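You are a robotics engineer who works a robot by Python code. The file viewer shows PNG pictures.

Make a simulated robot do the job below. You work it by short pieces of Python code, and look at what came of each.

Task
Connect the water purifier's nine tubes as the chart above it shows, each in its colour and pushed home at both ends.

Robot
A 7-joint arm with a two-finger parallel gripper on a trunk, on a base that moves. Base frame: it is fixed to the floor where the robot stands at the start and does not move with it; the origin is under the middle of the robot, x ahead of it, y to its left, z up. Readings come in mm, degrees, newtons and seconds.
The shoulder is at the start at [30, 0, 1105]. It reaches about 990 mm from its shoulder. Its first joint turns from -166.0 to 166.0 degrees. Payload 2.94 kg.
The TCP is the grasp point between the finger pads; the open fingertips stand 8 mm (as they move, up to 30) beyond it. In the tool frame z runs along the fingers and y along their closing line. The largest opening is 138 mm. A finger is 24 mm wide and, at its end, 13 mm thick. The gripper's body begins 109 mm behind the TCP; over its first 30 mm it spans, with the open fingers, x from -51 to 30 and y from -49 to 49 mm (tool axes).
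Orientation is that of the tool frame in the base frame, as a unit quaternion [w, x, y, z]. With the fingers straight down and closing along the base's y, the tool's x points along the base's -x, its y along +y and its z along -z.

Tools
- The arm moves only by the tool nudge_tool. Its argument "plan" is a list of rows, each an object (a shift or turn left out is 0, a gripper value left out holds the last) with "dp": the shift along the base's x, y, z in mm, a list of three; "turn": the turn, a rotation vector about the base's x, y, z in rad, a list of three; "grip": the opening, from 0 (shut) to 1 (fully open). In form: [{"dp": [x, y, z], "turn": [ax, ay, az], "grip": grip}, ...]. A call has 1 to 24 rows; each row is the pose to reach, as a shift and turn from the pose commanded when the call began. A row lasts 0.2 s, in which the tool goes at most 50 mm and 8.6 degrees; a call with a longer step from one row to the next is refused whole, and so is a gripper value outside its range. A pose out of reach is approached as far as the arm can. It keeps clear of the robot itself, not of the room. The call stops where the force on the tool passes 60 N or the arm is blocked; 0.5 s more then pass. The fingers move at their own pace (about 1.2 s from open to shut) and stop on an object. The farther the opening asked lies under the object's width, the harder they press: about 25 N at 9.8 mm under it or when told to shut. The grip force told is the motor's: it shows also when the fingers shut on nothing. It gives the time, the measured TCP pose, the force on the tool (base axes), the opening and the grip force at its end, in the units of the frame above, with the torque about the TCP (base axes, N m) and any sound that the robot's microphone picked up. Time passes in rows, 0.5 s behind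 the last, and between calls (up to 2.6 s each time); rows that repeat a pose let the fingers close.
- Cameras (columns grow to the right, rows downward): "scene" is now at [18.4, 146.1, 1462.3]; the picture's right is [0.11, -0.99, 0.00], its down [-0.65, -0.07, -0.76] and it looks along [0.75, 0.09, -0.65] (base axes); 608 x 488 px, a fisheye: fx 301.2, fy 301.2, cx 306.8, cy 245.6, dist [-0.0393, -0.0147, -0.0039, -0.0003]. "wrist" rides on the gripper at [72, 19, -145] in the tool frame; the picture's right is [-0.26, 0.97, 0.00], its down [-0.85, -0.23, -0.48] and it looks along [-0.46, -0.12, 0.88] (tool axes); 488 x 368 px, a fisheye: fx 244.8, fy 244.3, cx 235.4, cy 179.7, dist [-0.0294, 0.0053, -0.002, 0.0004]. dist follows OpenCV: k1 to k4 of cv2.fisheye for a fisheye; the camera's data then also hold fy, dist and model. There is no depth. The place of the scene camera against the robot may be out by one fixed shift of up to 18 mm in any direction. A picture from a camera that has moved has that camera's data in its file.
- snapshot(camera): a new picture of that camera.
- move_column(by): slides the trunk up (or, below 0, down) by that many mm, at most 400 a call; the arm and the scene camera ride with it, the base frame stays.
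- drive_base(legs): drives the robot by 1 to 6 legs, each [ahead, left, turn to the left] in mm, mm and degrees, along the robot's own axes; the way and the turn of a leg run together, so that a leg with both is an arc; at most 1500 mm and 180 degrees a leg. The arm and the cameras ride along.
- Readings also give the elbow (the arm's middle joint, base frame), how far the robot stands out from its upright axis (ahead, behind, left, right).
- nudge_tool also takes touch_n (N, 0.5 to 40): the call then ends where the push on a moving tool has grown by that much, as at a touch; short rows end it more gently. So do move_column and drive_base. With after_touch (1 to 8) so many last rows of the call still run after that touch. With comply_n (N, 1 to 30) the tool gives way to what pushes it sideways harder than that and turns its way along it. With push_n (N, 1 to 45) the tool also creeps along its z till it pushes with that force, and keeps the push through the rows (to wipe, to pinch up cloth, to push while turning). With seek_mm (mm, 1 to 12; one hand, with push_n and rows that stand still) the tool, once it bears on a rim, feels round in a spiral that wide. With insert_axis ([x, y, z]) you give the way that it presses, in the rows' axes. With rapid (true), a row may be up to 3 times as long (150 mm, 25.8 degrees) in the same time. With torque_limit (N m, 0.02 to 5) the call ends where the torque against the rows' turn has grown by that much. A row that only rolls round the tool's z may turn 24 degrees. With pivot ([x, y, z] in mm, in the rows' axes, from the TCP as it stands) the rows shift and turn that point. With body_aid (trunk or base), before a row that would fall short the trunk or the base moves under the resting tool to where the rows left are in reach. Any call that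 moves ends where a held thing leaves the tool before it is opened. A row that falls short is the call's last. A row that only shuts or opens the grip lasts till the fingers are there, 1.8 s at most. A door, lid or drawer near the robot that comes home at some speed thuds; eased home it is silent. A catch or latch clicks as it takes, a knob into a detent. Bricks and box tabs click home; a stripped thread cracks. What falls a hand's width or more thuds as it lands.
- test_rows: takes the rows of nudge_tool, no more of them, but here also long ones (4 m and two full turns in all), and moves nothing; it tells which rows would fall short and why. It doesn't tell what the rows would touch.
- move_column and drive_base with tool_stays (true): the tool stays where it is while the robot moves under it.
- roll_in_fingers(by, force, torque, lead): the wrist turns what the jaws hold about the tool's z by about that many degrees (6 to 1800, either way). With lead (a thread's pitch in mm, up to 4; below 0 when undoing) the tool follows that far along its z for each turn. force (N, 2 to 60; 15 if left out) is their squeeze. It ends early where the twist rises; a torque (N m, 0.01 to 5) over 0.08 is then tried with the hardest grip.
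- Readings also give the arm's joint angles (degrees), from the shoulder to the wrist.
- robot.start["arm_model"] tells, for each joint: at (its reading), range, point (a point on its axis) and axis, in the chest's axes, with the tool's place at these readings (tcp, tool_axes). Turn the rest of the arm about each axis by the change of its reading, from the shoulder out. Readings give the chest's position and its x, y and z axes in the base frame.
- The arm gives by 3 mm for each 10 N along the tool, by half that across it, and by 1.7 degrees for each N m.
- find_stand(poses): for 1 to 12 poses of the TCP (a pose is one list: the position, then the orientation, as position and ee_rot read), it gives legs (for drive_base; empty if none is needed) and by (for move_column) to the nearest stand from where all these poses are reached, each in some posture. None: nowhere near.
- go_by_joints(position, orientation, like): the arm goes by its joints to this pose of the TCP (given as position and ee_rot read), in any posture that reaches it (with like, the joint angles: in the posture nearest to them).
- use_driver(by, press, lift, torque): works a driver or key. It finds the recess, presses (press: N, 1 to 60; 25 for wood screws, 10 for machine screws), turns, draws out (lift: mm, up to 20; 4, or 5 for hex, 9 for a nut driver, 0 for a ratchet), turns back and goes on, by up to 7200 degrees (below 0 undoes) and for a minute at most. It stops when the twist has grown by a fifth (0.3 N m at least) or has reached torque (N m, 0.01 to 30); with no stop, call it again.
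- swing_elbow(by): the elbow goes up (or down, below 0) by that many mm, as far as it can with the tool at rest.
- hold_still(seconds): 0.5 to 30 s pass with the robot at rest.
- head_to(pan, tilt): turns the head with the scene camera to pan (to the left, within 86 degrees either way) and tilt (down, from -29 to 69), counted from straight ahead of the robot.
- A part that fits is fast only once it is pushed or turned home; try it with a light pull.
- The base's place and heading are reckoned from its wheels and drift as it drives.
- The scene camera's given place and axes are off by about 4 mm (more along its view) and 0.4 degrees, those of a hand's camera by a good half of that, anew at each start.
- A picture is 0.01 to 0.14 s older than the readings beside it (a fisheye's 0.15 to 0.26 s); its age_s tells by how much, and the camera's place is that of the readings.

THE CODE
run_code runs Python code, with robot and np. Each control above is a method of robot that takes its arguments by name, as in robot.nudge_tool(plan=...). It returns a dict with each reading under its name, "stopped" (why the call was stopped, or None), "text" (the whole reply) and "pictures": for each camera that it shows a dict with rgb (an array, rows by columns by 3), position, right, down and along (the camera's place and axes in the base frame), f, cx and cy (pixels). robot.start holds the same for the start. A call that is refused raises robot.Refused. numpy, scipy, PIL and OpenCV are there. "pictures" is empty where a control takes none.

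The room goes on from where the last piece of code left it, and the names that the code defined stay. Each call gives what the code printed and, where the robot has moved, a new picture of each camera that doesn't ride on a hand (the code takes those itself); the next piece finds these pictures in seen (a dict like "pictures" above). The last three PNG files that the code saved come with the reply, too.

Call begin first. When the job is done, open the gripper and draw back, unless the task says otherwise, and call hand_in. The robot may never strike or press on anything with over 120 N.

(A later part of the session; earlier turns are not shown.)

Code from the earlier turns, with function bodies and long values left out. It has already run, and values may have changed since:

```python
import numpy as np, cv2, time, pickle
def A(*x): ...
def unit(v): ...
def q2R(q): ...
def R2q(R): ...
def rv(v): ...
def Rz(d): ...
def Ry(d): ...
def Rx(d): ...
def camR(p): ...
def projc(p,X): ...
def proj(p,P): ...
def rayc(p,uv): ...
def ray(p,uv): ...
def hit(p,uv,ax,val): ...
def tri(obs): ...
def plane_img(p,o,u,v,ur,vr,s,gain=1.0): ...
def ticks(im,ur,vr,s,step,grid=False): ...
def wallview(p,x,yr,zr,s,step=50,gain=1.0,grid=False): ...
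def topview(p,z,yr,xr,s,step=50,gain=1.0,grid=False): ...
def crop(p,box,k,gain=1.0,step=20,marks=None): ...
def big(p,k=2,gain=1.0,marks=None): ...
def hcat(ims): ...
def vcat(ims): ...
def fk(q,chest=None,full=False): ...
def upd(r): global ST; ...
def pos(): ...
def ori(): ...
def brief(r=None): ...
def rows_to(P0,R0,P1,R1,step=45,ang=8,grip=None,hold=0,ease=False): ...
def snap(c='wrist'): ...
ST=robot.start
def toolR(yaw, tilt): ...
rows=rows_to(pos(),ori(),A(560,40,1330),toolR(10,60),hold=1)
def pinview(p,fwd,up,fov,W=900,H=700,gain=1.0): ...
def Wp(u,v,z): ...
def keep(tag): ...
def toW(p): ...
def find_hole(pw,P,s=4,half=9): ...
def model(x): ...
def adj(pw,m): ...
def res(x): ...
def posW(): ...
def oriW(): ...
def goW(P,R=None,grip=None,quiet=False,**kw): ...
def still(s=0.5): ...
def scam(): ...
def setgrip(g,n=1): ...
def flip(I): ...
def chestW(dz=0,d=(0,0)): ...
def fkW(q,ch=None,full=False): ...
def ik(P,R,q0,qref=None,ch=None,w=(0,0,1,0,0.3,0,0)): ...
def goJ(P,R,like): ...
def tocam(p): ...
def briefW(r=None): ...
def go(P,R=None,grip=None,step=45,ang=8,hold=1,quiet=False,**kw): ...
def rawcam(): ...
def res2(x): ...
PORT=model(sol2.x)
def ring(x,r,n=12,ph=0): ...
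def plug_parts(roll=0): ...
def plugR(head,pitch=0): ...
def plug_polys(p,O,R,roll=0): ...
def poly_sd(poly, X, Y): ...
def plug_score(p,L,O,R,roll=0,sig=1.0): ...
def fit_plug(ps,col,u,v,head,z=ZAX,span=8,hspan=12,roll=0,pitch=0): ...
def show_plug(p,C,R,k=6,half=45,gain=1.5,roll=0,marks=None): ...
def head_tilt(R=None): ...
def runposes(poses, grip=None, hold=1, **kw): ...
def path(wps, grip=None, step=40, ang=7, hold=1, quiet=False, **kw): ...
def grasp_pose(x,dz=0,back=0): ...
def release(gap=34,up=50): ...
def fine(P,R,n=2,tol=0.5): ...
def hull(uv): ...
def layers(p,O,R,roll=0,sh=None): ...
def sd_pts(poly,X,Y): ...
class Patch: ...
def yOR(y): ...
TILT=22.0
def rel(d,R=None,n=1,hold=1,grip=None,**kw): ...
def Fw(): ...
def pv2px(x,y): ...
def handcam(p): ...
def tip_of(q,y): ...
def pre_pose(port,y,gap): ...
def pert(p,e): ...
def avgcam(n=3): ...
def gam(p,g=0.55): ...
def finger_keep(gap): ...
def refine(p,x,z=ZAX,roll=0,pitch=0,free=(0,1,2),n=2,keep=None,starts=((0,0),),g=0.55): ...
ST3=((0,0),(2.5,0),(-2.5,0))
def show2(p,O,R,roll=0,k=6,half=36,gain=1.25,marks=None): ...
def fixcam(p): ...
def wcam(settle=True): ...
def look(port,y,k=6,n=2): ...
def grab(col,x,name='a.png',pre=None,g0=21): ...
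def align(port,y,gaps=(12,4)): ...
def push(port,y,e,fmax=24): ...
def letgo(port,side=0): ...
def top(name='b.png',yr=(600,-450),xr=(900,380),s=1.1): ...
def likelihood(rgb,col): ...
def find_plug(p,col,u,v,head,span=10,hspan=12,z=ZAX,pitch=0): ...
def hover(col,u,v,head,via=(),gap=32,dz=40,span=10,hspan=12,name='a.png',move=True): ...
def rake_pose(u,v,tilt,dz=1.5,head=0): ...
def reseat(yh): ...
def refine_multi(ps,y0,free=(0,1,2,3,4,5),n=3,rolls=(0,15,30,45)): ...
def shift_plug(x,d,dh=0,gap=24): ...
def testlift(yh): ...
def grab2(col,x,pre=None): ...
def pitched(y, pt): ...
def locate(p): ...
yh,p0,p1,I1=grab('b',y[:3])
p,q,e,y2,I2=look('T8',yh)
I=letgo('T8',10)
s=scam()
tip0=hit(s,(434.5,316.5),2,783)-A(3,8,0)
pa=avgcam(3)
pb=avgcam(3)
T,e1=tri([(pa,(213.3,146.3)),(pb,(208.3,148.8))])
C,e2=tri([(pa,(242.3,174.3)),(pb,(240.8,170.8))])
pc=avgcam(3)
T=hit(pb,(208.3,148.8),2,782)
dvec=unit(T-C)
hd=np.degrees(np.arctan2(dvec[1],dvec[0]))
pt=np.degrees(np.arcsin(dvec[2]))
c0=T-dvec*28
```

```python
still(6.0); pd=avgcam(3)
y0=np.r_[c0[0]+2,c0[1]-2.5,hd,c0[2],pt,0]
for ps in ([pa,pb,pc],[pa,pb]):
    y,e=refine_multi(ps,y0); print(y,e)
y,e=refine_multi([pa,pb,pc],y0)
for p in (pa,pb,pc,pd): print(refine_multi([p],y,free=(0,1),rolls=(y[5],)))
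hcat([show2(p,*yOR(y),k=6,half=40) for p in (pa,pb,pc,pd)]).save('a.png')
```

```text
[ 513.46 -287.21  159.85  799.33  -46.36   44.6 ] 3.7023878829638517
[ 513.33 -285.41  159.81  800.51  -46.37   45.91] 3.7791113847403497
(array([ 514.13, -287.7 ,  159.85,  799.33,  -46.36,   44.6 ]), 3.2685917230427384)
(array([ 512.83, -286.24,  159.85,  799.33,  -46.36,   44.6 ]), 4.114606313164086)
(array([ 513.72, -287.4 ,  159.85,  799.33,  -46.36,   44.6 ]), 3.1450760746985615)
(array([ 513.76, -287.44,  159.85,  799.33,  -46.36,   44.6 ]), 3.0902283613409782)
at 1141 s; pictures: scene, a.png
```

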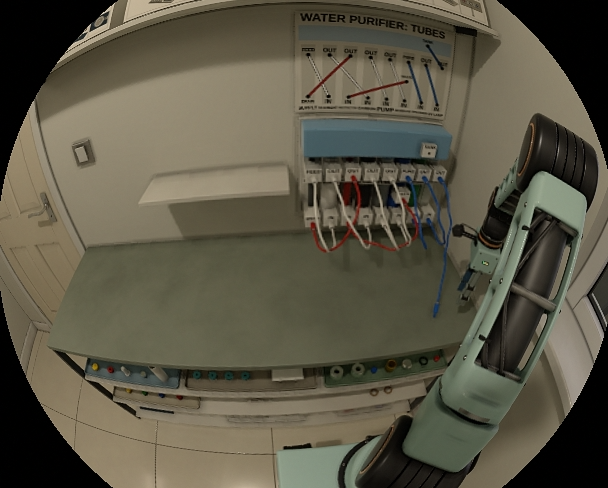

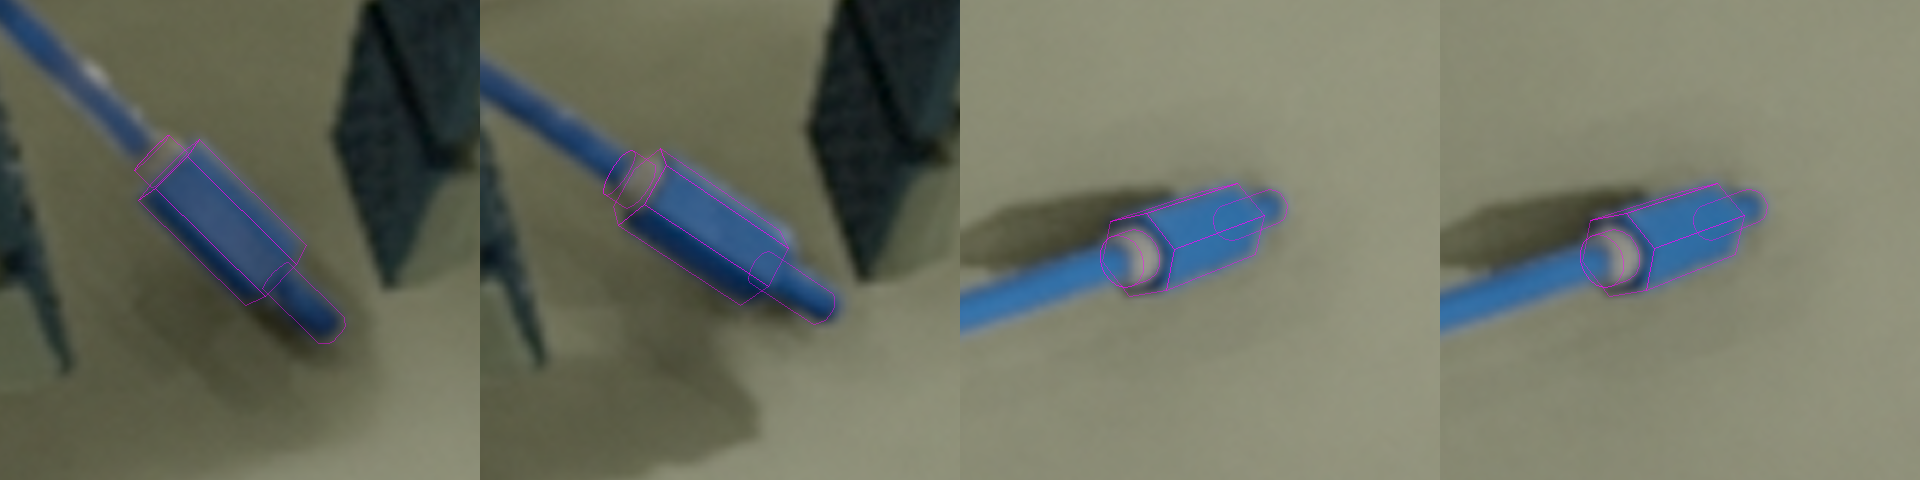

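```python
yf=y.copy(); yf[3]=801.3
yf,e=refine_multi([pa,pb,pc],yf,free=(0,1,2,4,5),rolls=(44,)); print(yf,e)
ZD=-22.5
def hand_for(yf,off=(0,0,0)):
    Rh=plugR(yf[2],yf[4])@Rx(yf[5]-30); C=A(yf[0],yf[1],yf[3])
    return C-Rh@(A(12.3,0.6,ZD)-A(*off)),Rh@toolR(0,TILT)
Pg,Rg=hand_for(yf); print(Pg,Rg[:,2],Rg[:,0])
q0=np.array(ST['joint angles'])
for dz in (0,-80,-150):
    for j3 in (0,-25,25):
        q_,e_=ik(Pg,Rg,A(40,36,j3,110,0,30,160),A(40,36,j3,110,0,30,160),chestW(dz),w=(0,0,3,0,0,0,0)); print(dz,j3,q_.round(),round(e_,1),fkW(q_,chestW(dz),True)[2][3].round())
```

```text
[ 513.98 -286.81  159.58  801.3   -46.11   49.56] 4.205225951929904
[ 510.62 -276.92  824.72] [ 0.24 -0.42 -0.88] [ 0.8  -0.43  0.42]
0 0 [ 25.  36.  -0. 124.  77. -17. 107.] 0.0 [ 306.  -99. 1379.]
0 -25 [  3.  39. -25. 124.  50.  -4. 142.] 0.0 [ 338.  -26. 1369.]
0 25 [ 46.  39.  25. 124.  77. -30.  99.] 0.0 [ 272. -170. 1369.]
-80 0 [-11.  31. -42. 124.  18.   9. 172.] 0.0 [ 296.   19. 1324.]
-80 -25 [-11.  31. -42. 124.  18.   9. 172.] 0.0 [ 296.   19. 1324.]
-80 25 [-11.  31. -42. 124.  18.   9. 172.] 0.0 [ 296.   19. 1324.]
-150 0 [-24.  25. -58. 122.  16.  20. 172.] 0.0 [ 257.   45. 1275.]
-150 -25 [-24.  25. -58. 122.  16.  20. 172.] 0.0 [ 257.   45. 1275.]
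-150 25 [-24.  25. -58. 122.  16.  20. 172.] 0.0 [ 257.   45. 1275.]
at 1141 s; pictures: none, as the robot has not moved
```

```python
TILT=38.0; ZD=-19.5; SC=16.8
def hand_for(yf,off=(0,0,0),dr=None):
    Rh=plugR(yf[2],yf[4])@Rx(yf[5]-30 if dr is None else dr); C=A(yf[0],yf[1],yf[3])
    return C-Rh@(A(SC,0.6,ZD)-A(*off)),Rh@toolR(0,TILT)
yf[5]=46
for dr in (16,8):
  Pg,Rg=hand_for(yf,dr=dr); print(Pg,Rg[:,2],Rg[:,0])
  for dz in (0,-80):
    for j3,j5,j7 in ((0,0,160),(-25,0,160),(0,-40,-140),(25,-40,-140)):
        qq=A(30,36,j3,110,j5,30,j7)
        q_,e_=ik(Pg,Rg,qq,qq,chestW(dz),w=(0,0,3,0,0,0,0)); print(' ',dz,j3,q_.round(),round(e_,1),fkW(q_,chestW(dz),True)[2][3].round())
```

```text
[ 514.43 -280.63  826.29] [ 0.04 -0.25 -0.97] [ 0.85 -0.5   0.16]
  0 0 [  5.  42. -28. 109.  16.  25. 172.] 0.0 [ 352.  -39. 1354.]
  0 -25 [  5.  42. -28. 109.  16.  25. 172.] 0.0 [ 352.  -39. 1354.]
  0 0 [  27.   39.    0.  109.  -27.   26. -153.] 0.0 [ 313. -115. 1367.]
  0 25 [  47.   41.   25.  109.  -54.   35. -132.] 0.0 [ 278. -181. 1357.]
  -80 0 [ -1.  34. -36. 108.  14.  35. 172.] 0.0 [ 315.  -16. 1310.]
  -80 -25 [ -1.  34. -36. 108.  14.  35. 172.] 0.0 [ 315.  -16. 1310.]
  -80 0 [  27.   29.    0.  108.  -20.   36. -160.] 0.0 [ 272.  -94. 1325.]
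  -80 25 [  47.   32.   25.  108.  -39.   41. -146.] 0.0 [ 246. -147. 1318.]
[ 513.07 -282.94  826.74] [ 0.09 -0.15 -0.98] [ 0.89 -0.42  0.15]
  0 0 [ 23.  38. -10. 109.   4.  24. 172.] 0.0 [ 317. -103. 1368.]
  0 -25 [ 11.  41. -25. 109.  26.  26. 153.] 0.0 [ 341.  -65. 1360.]
  0 0 [  34.   38.    3.  109.  -16.   25. -172.] 0.0 [ 298. -136. 1370.]
  0 25 [  51.   41.   25.  109.  -43.   31. -150.] 0.0 [ 263. -192. 1360.]
  -80 0 [ 21.  29. -13. 108.   3.  34. 172.] 0.0 [ 278.  -80. 1325.]
  -80 -25 [ 11.  31. -25. 108.  14.  35. 163.] 0.0 [ 295.  -55. 1320.]
  -80 0 [  40.   29.   10.  108.  -17.   35. -172.] 0.0 [ 251. -125. 1326.]
  -80 25 [  51.   31.   25.  108.  -29.   38. -162.] 0.0 [ 234. -155. 1320.]
at 1141 s; pictures: none, as the robot has not moved
```

```python
Pg,Rg=hand_for(yf,dr=16)
path([(470,-260,930,-110,0),(470,-130,950,-90,0),(470,-130,950,148,0)],grip=32/138,step=30,ang=8)
Ph=Pg-Rg[:,2]*35
goW(Ph+A(-30,30,40),Rg,step=25,ang=5)
goW(Ph,Rg,step=15)
p1=avgcam(3)
y1,e=refine_multi([p1],yf,free=(0,1),rolls=(46,)); print(y1,e)
hcat([flip(big(gam(p1,0.7),1,1.2)),show2(p1,*yOR(yf),k=6),show2(p1,*yOR(y1),k=6)]).save('a.png')
```

```text
t1150 P [ 470.6 -130.   950.6] F [0.  0.2 0.4] gap 32.2 gf 0.1 q [68, 27, 59, 119, -30, 51, -140] el [183, -155, 1420] 
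t1151 P [ 485.1 -241.   900.7] F [0.3 1.  0.7] gap 32.2 gf 0.0 q [60, 32, 42, 118, -52, 43, -131] el [212, -170, 1401] 
t1152 P [ 512.3 -273.2  858.4] F [0.2 0.3 0.4] gap 32.2 gf 0.2 q [57, 41, 38, 110, -59, 43, -129] el [250, -202, 1363] 
[ 514.24 -288.23  159.58  801.3   -46.11   46.  ] 3.443012867961135
at 1153 s; pictures: scene, a.png
```

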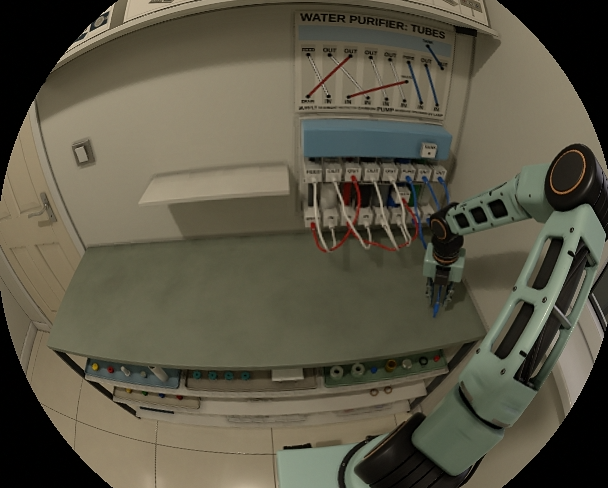

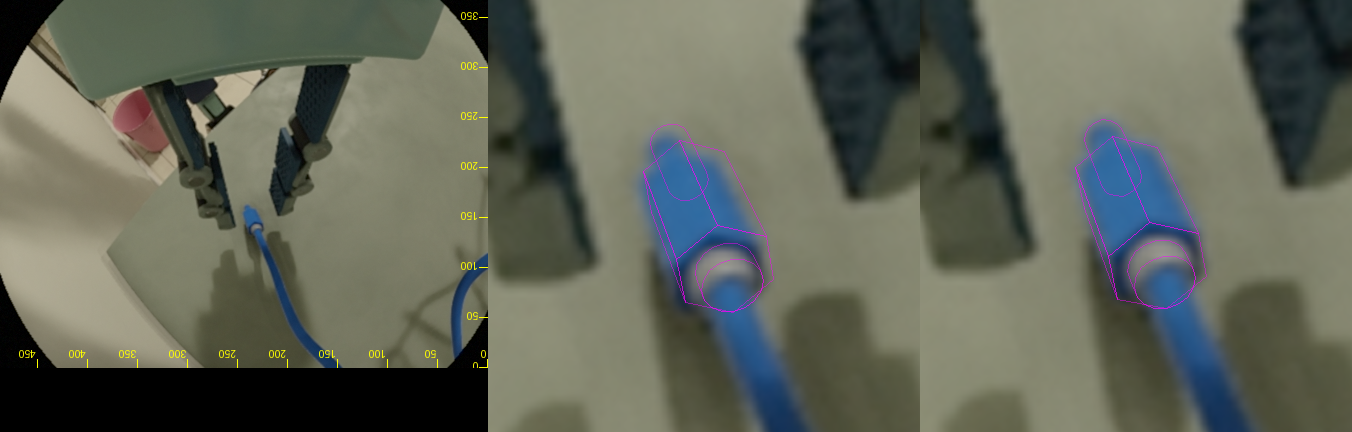

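```python
Pg,Rg=hand_for(y1,dr=16)
d=Pg-p1['tcp']; rel(d*0.7,n=4,hold=1)
p2=avgcam(3); y2,e=refine_multi([p2],y1,free=(0,1),rolls=(46,)); print(y2,e)
Pg,Rg=hand_for(y2,dr=16)
r=rel(Pg-p2['tcp'],n=4,hold=1,grip=22/138,touch_n=4); briefW()
p3=avgcam(3); y3,e=refine_multi([p3],y2,free=(0,1),rolls=(46,)); print(y3,e)
def to_hand(p,y):
    O,R,roll=yOR(y); Rl=p['R']@toolR(0,TILT).T; C=Rl.T@(A(y[0],y[1],y[3])-p['tcp']); d=Rl.T@R[:,0]
    return A(C[0],C[1],np.degrees(np.arctan2(d[1],d[0])),C[2],np.degrees(np.arcsin(d[2])),30)
yh=to_hand(p3,y3); print('in hand',yh)
hcat([show2(p2,*yOR(y2),k=6),show2(handcam(p3),*yOR(yh),k=6)]).save('a.png')
```

```text
[ 513.04 -288.53  159.58  801.3   -46.11   46.  ] 4.160533799258247
t1156 P [ 515.  -281.8  826.8] F [-0.1 -0.2 -0.1] gap 22.0 gf 0.1 q [55, 45, 35, 109, -63, 41, -126] el [265, -213, 1345] 
[ 514.39 -287.91  159.58  801.3   -46.11   46.  ] 4.9320290519497245
in hand [ 17.77   0.57  -0.18 -19.39   0.15  30.  ]
at 1156 s; pictures: scene, a.png
```

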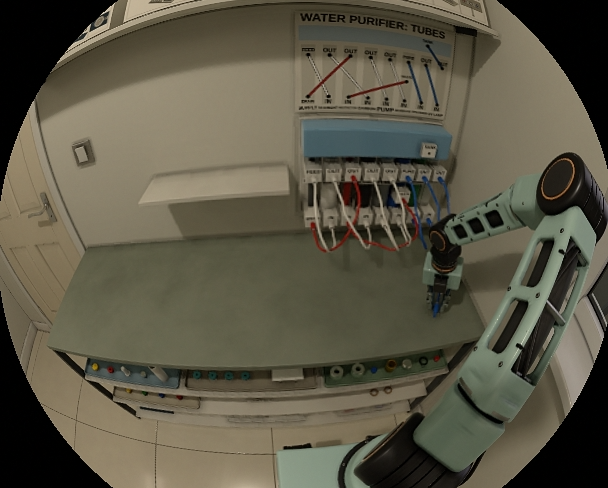

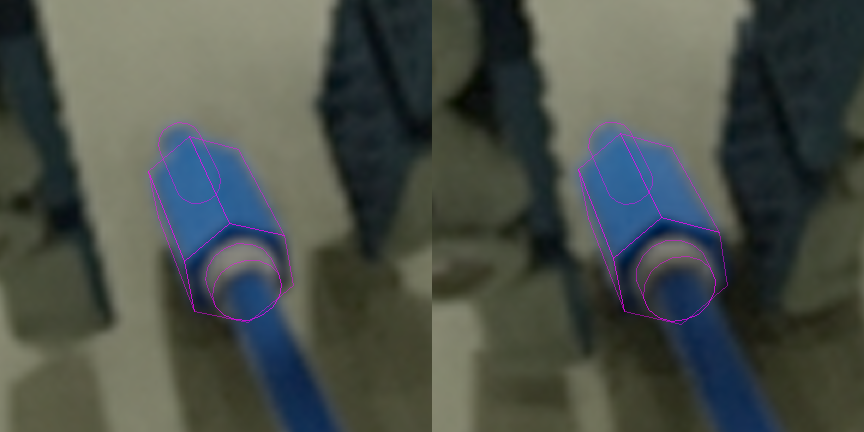

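```python
setgrip(0); p4=avgcam(3); briefW()
yy,e=refine(handcam(p4),yh[:3]*A(1,1,0),z=yh[3],roll=30,free=(0,1),keep=finger_keep(p4['gap']),starts=ST3); print(yy,e)
I1=show2(handcam(p4),*yOR(yy),k=5)
if not 12<ST['finger_gap']<16: raise RuntimeError('gap')
yh=A(yy[0],0.6,0,yh[3],0,30)
goW(posW()+A(8,-2,20),step=5,quiet=True)
goW(A(540,-270,900),toolR(142,-3),step=10,ang=3)
path([(555,-215,1020,100,8),(585,-205,1120,50,18),(630,-265,1165,5,34),(660,-283,1165,0,TILT)],step=10,ang=3)
p=avgcam(3); y2,err=refine(handcam(p),yh[:3],z=yh[3],roll=30,free=(0,1),keep=finger_keep(p['gap']),starts=ST3); print(y2,err)
hcat([I1,show2(handcam(p),*yOR(yh),k=5),flip(big(gam(p,0.7),1,1.2)),crop(scam(),(300,100,540,320),2,1.3)]).save('a.png')
```

```text
t1158 P [ 515.  -281.6  827.1] F [-0.3  0.1  0. ] gap 13.4 gf 24.9 q [55, 45, 35, 109, -63, 41, -126] el [263, -209, 1345] 
[ 17.43   0.54  -0.   -19.39   0.    30.  ] 5.8246609936147244
t1161 P [ 540.  -269.7  900.2] F [ 0.3 -1.   0.7] gap 13.4 gf 24.8 q [64, 44, 48, 98, -41, 53, -142] el [227, -232, 1350] 
t1173 P [ 661.9 -282.6 1168. ] F [-0.3  0.1 -0.3] gap 13.4 gf 24.8 q [60, 21, 34, 86, 10, 44, -37] el [185, -125, 1434] 
[ 18.71   0.17   0.   -19.39   0.    30.  ] 7.565884515696658
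at 1173 s; pictures: scene, a.png
```

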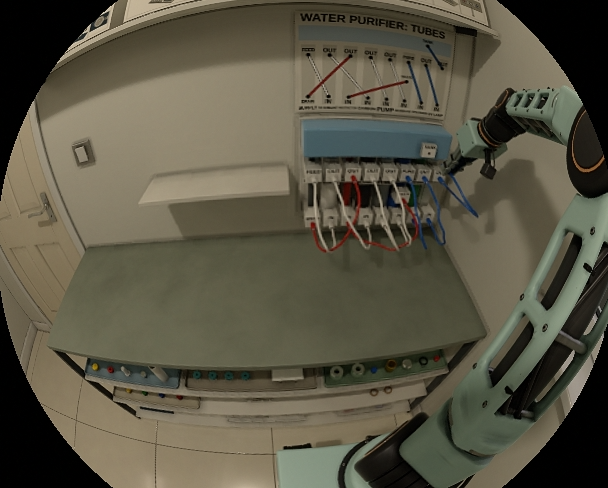

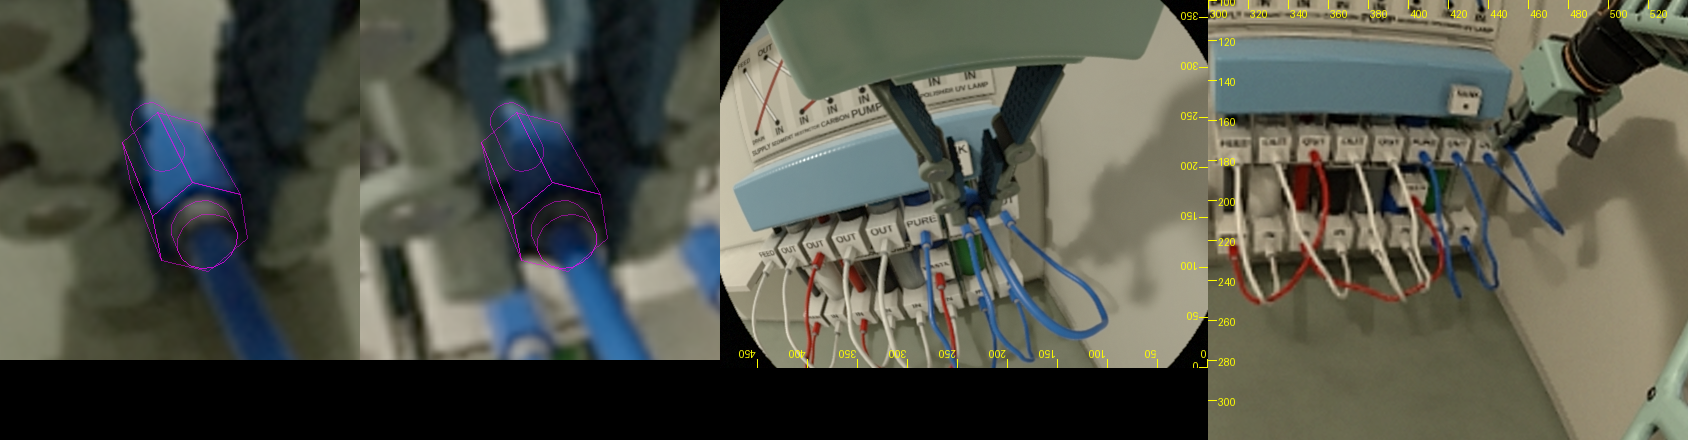

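```python
P=pre_pose('K',yh,16); path([(P[0],P[1]+7,P[2],0,TILT)],step=10,hold=2)
p,q,e,y2,I1=look('K',yh,n=3)
rel(A(-4,0,0)-e,n=2,hold=2)
p,q,e,y2,I2=look('K',yh,n=3)
hcat([I1,I2]).save('a.png')
```

```text
t1175 P [ 724.3 -277.2 1157.6] F [ 0.4  0.5 -0.1] gap 13.4 gf 24.7 q [50, 29, 30, 76, 4, 44, -30] el [235, -143, 1409] 
K holes 0 corr [0.5 0.3 0. ] tip-port [-16.7   6.3  -2.7] dir [-0.   0.1] refit [ 1. -0.] 9.0 gap 13.4 F [-0.2  0.1  0. ]
K holes 0 corr [0.5 0.3 0. ] tip-port [-3.3  0.6  1.1] dir [-0.1  0.1] refit [0.2 0.3] 8.4 gap 13.4 F [-0.   0.3 -0.3]
at 1177 s; pictures: scene, a.png
```

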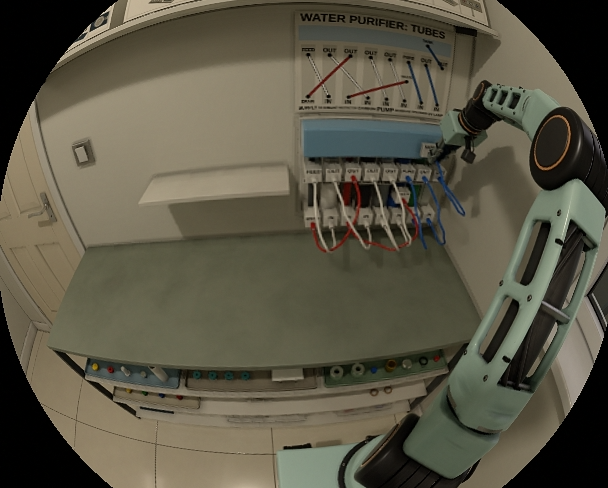

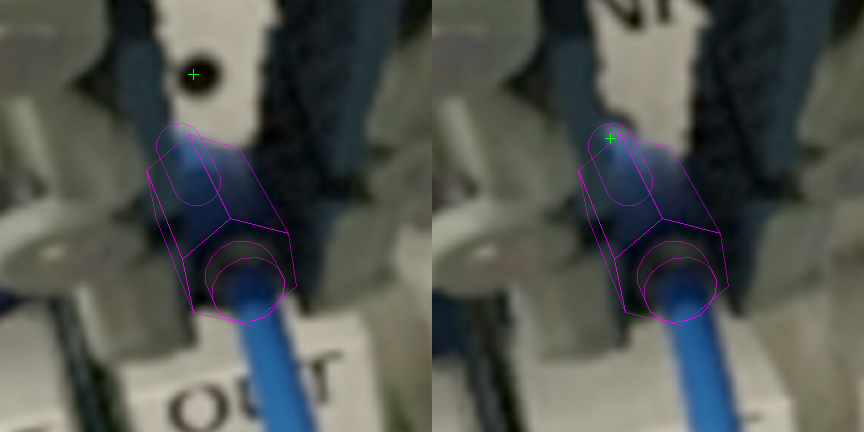

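```python
push('K',yh,A(-3.5,0.9,0.6)); I=letgo('K',10); I.save('a.png')
```

```text
depth:force 0.9:1 1.3:2 3.9:4 5.7:3 7.9:4 8.6:7 8.4:9 9.1:12 13.9:10* 13.7:10 13.8:14 13.9:18 side [1.2 0.4]
pull [ 5.1 -2.4  0. ] gave -1.1 gap 13.4
hex front to face 0.7
at 1197 s; pictures: scene, a.png
```

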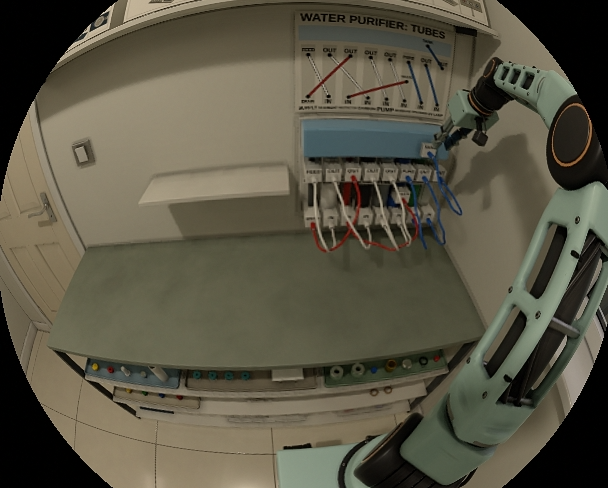

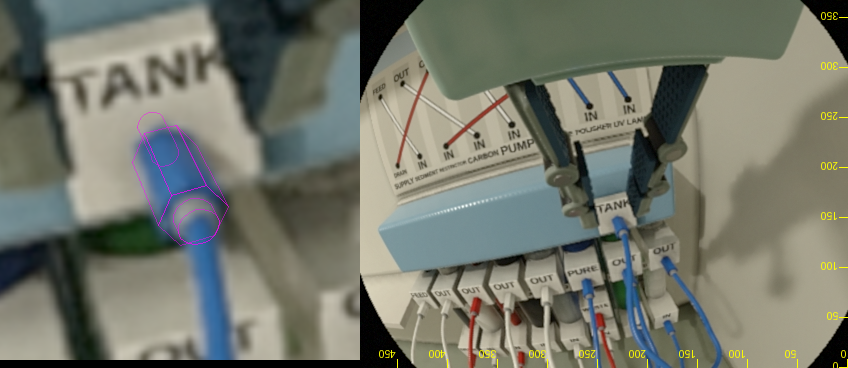

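```python
path([(640,-240,1210,0,35),(570,-200,1130,0,35)],step=20,quiet=True); setgrip(1.0)
chk=[]
for w in [(570,-260,1040,0,36),(570,-150,1040,0,36),(570,-30,1040,0,34)]:
    path([w],step=25); chk.append(avgcam(3))
hcat([wallview(gam(p,0.75),770,(v+190,v-190),(1200,760),1.7,50,1.25) for p,v in zip(chk[::-1],(-40,-150,-250))]).save('a.png')
```

```text
t1203 P [ 570.3 -259.6 1040.3] F [-0.6 -0.1 -0.5] gap 137.9 gf 0.1 q [68, 16, 34, 115, 31, 26, -63] el [154, -106, 1448] 
t1205 P [ 570.3 -150.  1039.2] F [ 0.2 -0.7  0.2] gap 137.9 gf 0.1 q [60, 7, 37, 126, 33, 19, -53] el [141, -48, 1462] 
t1207 P [ 570.7  -29.9 1041. ] F [-0.3  0.1 -0.1] gap 137.9 gf 0.0 q [42, 1, 38, 130, 6, 15, -11] el [130, -9, 1467]
at 1207 s; pictures: scene, a.png
```

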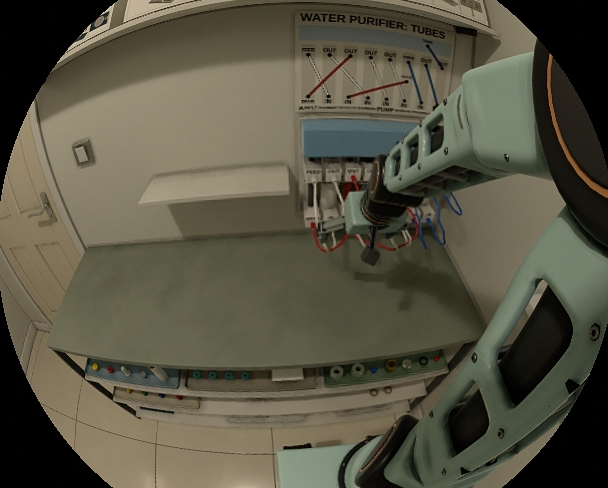

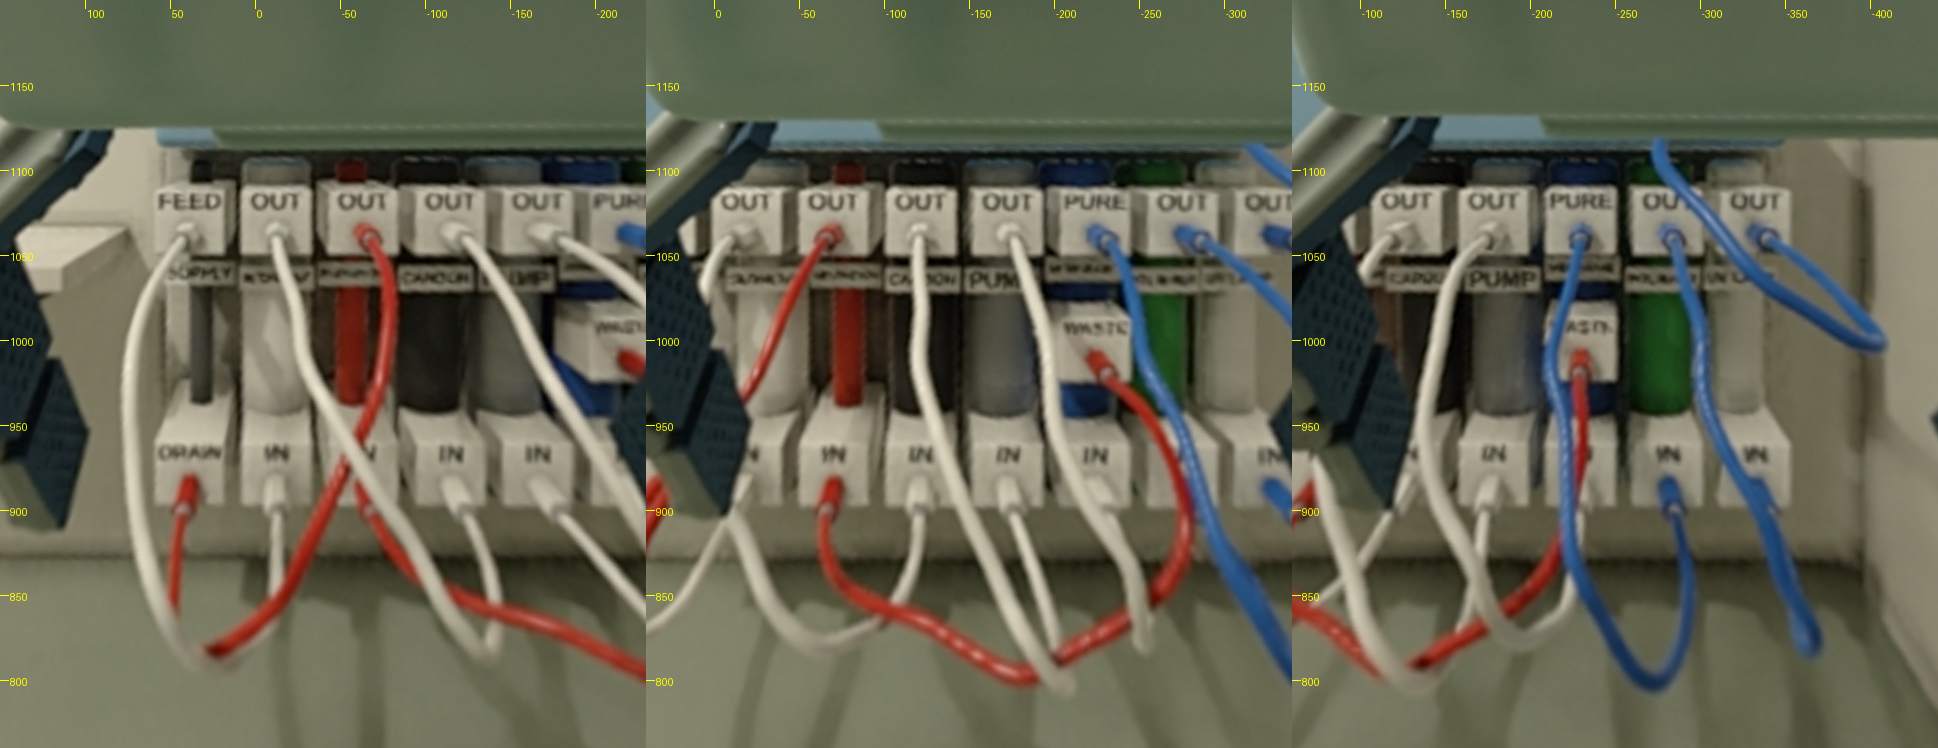

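```python
path([(560,-30,1150,0,20)],grip=100/138,step=30,quiet=True)
up=[]
for w in [(700,-20,1190,0,8),(700,-130,1200,0,8),(690,-260,1215,0,8)]:
    path([w],step=25); up.append(avgcam(4))
rows=[]
for zz in (PORT['T1'][2],PORT['B1'][2]):
    rows.append(hcat([topview(gam(p,0.7),zz,yr,(830,720),4,20,1.25) for p,yr in zip(up,((70,-95),(-95,-255),(-255,-370)))]))
vcat(rows).save('a.png')
for n in sorted(PORT):
    out=[]
    for p in up:
        if abs(p['position'][1]-PORT[n][1])<110:
            y,er=refine(p,(PORT[n][0]-14,PORT[n][1],0),z=PORT[n][2],free=(0,1),starts=ST3); out.append(round(PORT[n][0]-y[0]-13,1))
    print(n,out,end='; ')
```

```text
t1210 P [ 700.4  -19.5 1191.4] F [-0.1  0.6  0.4] gap 99.8 gf 0.0 q [19, 38, 38, 49, -24, 91, 9] el [327, -58, 1375] 
t1213 P [ 700.1 -129.4 1198.7] F [ 0.1 -0.9 -0.9] gap 99.8 gf 0.1 q [27, 41, 36, 42, -22, 94, -3] el [327, -97, 1364] 
t1215 P [ 691.4 -230.4 1211. ] F [-0.2 -0.3 -0.9] gap 99.8 gf 0.0 q [25, 54, 30, 11, -24, 109, -18] el [374, -116, 1298] ['out of reach, approached as far as the arm can: row 5 (row 5: the arm is stretched; short by 9.0 mm and 0.0 degrees)']
Traceback (most recent call last):
  File "code116", line 5, in <module>
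    path([w],step=25); up.append(avgcam(4))
    ~~~~^^^^^^^^^^^^^
RuntimeError: move ended early
at 1215 s; pictures: scene
```

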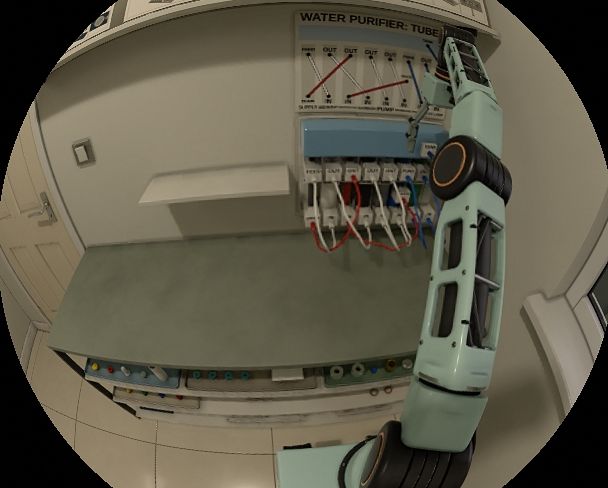

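```python
up.append(avgcam(4))
path([(620,-200,1190,0,15),(540,-150,1150,0,20)],step=20)
rows=[]
for zz in (PORT['T1'][2],PORT['B1'][2]):
    rows.append(hcat([topview(gam(p,0.7),zz,yr,(830,720),4,20,1.25) for p,yr in zip(up,((70,-95),(-95,-255),(-255,-370)))]))
vcat(rows).save('a.png')
for n in sorted(PORT):
    out=[]
    for p in up:
        if abs(p['position'][1]-PORT[n][1])<135:
            y,er=refine(p,(PORT[n][0]-14,PORT[n][1],0),z=PORT[n][2],free=(0,1),starts=ST3); out.append(float(round(PORT[n][0]-y[0]-13,1)))
    print(n,out,end='; ')
```

```text
t1218 P [ 539.5 -149.9 1148.3] F [-0.4 -0.3  0.2] gap 99.8 gf 0.1 q [67, 2, 45, 105, 7, 55, -25] el [127, -19, 1465] 
B1 [2.1]; B2 [3.3, 3.0]; B3 [2.4, 2.4]; B4 [4.0, 1.6, 4.6]; B5 [3.3, 4.2]; B6 [3.2, 5.2]; B7 [3.2]; B8 [2.9]; K [3.0]; T1 [3.4]; T2 [3.5, -3.0]; T3 [2.0, 1.9]; T4 [4.1, 1.1, -9.5]; T5 [5.7, 3.8]; T6 [2.4, 3.6]; T7 [2.9]; T8 [2.7]; W [1.5, 1.9];
at 1218 s; pictures: scene, a.png
```

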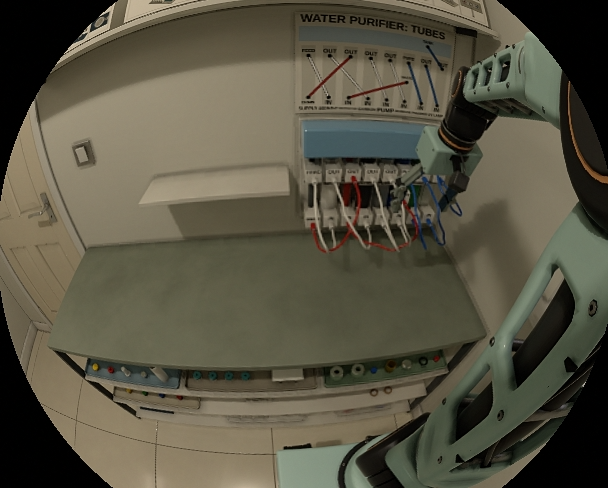

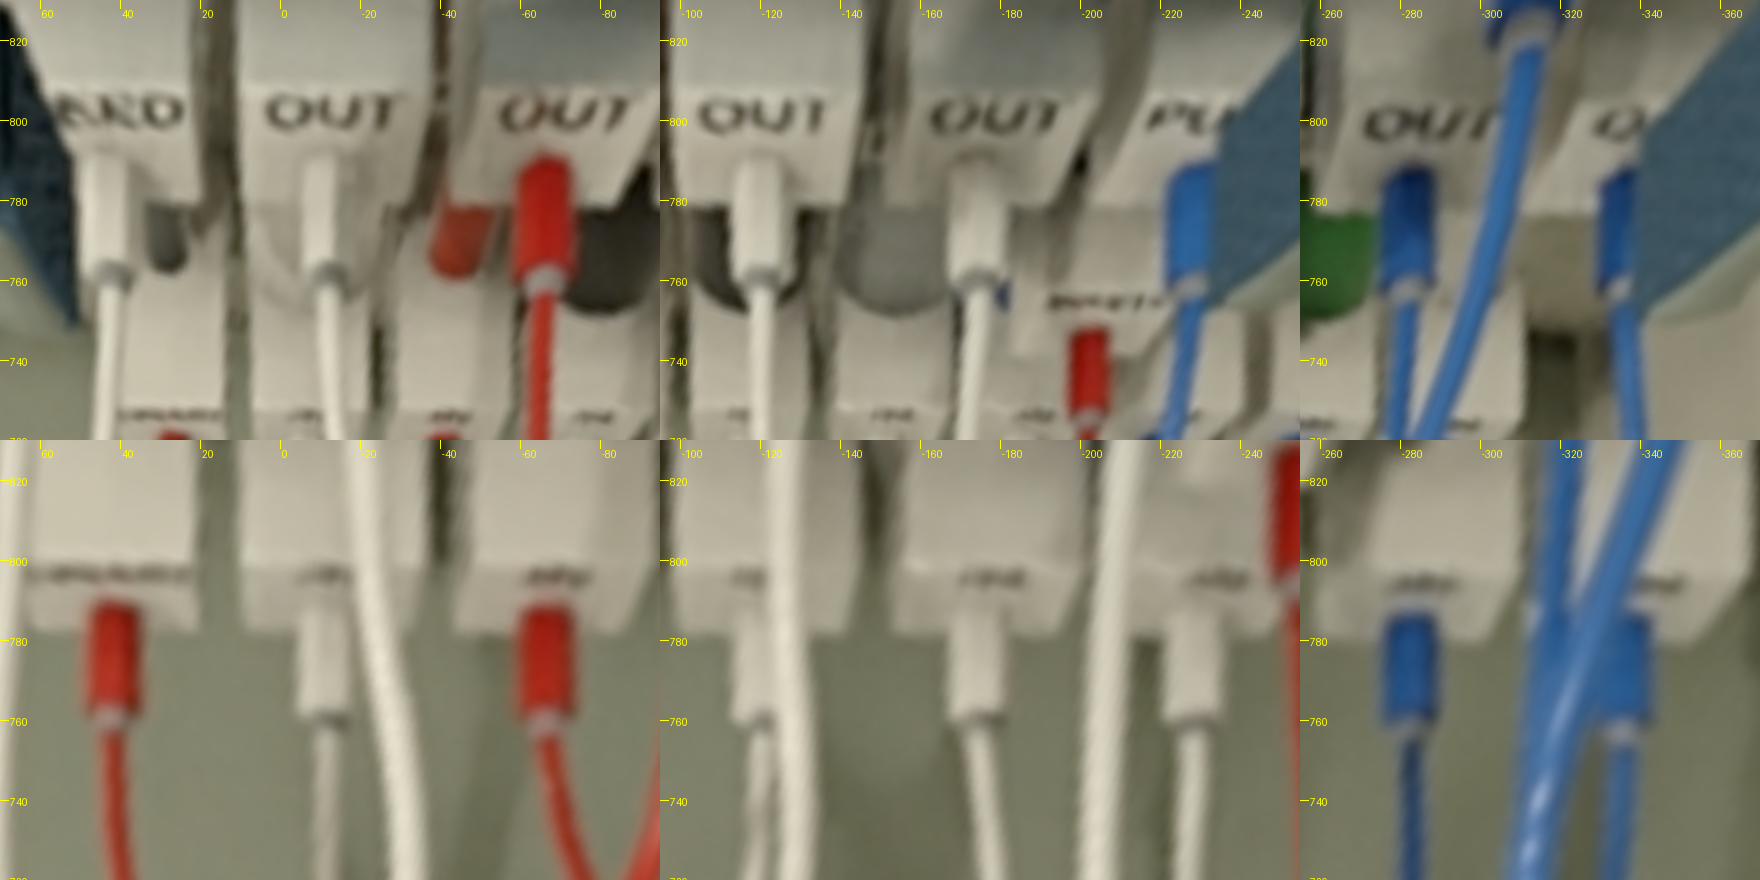

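```python
path([(470,-150,1150,0,15),(430,-200,1150,-10,10)],grip=1.0,step=20)
r=still(5.0); print(r['text'])
s=scam()
hcat([crop(s,(285,0,480,270),4,1.3,1000),big(s,1,1.3)]).save('a.png')
```

```text
t1221 P [ 430.5 -200.2 1149.5] F [ 0.9 -0.2  0.4] gap 138.1 gf 0.0 q [98, -10, 58, 109, 14, 68, -35] el [126, 42, 1465] 
clock: 1226.1
position: [458.8, -122.1, 1151.5]
ee_rot: [0.087, -0.002, 0.996, -0.002]
force: [0.5, 0.4, -0.4]
mean force: [-0.01, -0.03, 0.01]
torque: [0.01, 0.02, -0.03]
finger_gap: 138.1
gripper_force: 0.1
joint angles: [98.0, -10.3, 57.7, 108.8, 14.4, 68.4, -34.6]
elbow: [116.9, 63.2, 1464.7]
trunk travel left (down, up): [-328.0, 125.0]
robot x, y, heading: [56.9, 11.8, 10.1]
stands out: [403.0, 283.0, 283.0, 290.0]
chest position: [60.0, 10.6, 1108.1]
chest axes: [[0.9849, 0.1732, 0.0], [-0.1732, 0.9849, 0.0], [0.0, 0.0, 1.0]]
head pan, tilt: [-5.0, 42.0]
at 1226 s; pictures: scene, a.png
```

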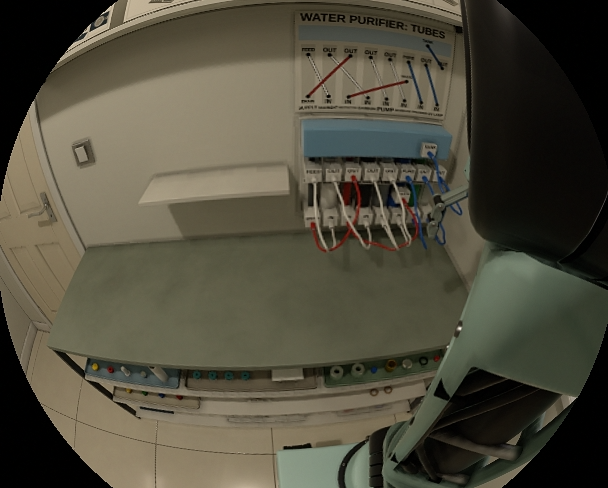

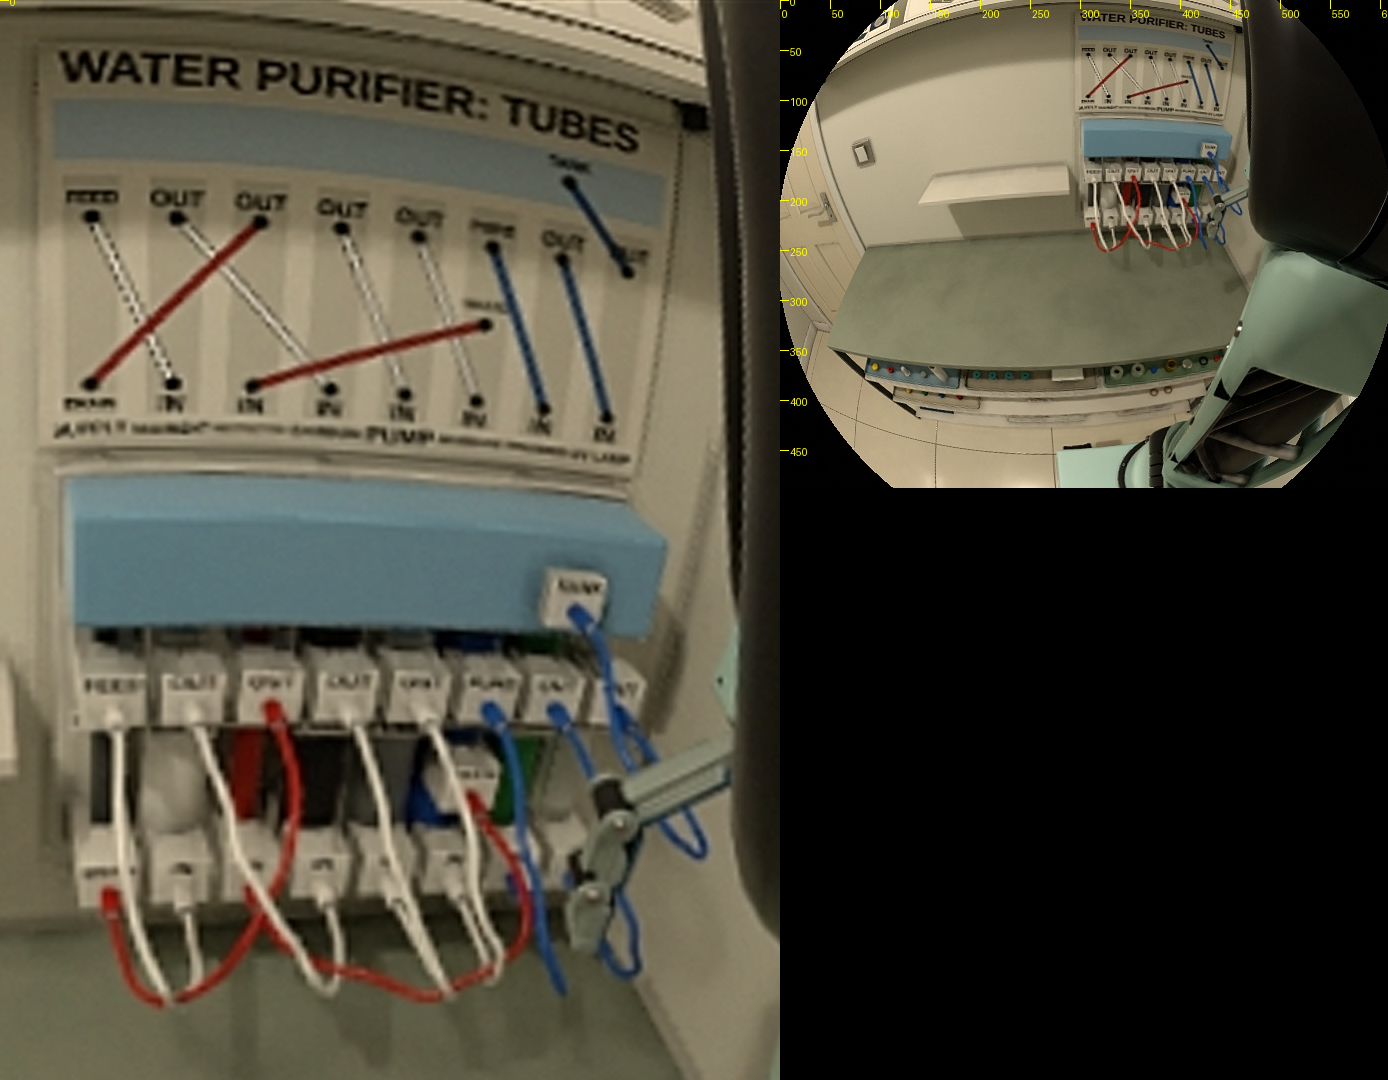

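Request:
hand_in()

```text
Handed in.
```

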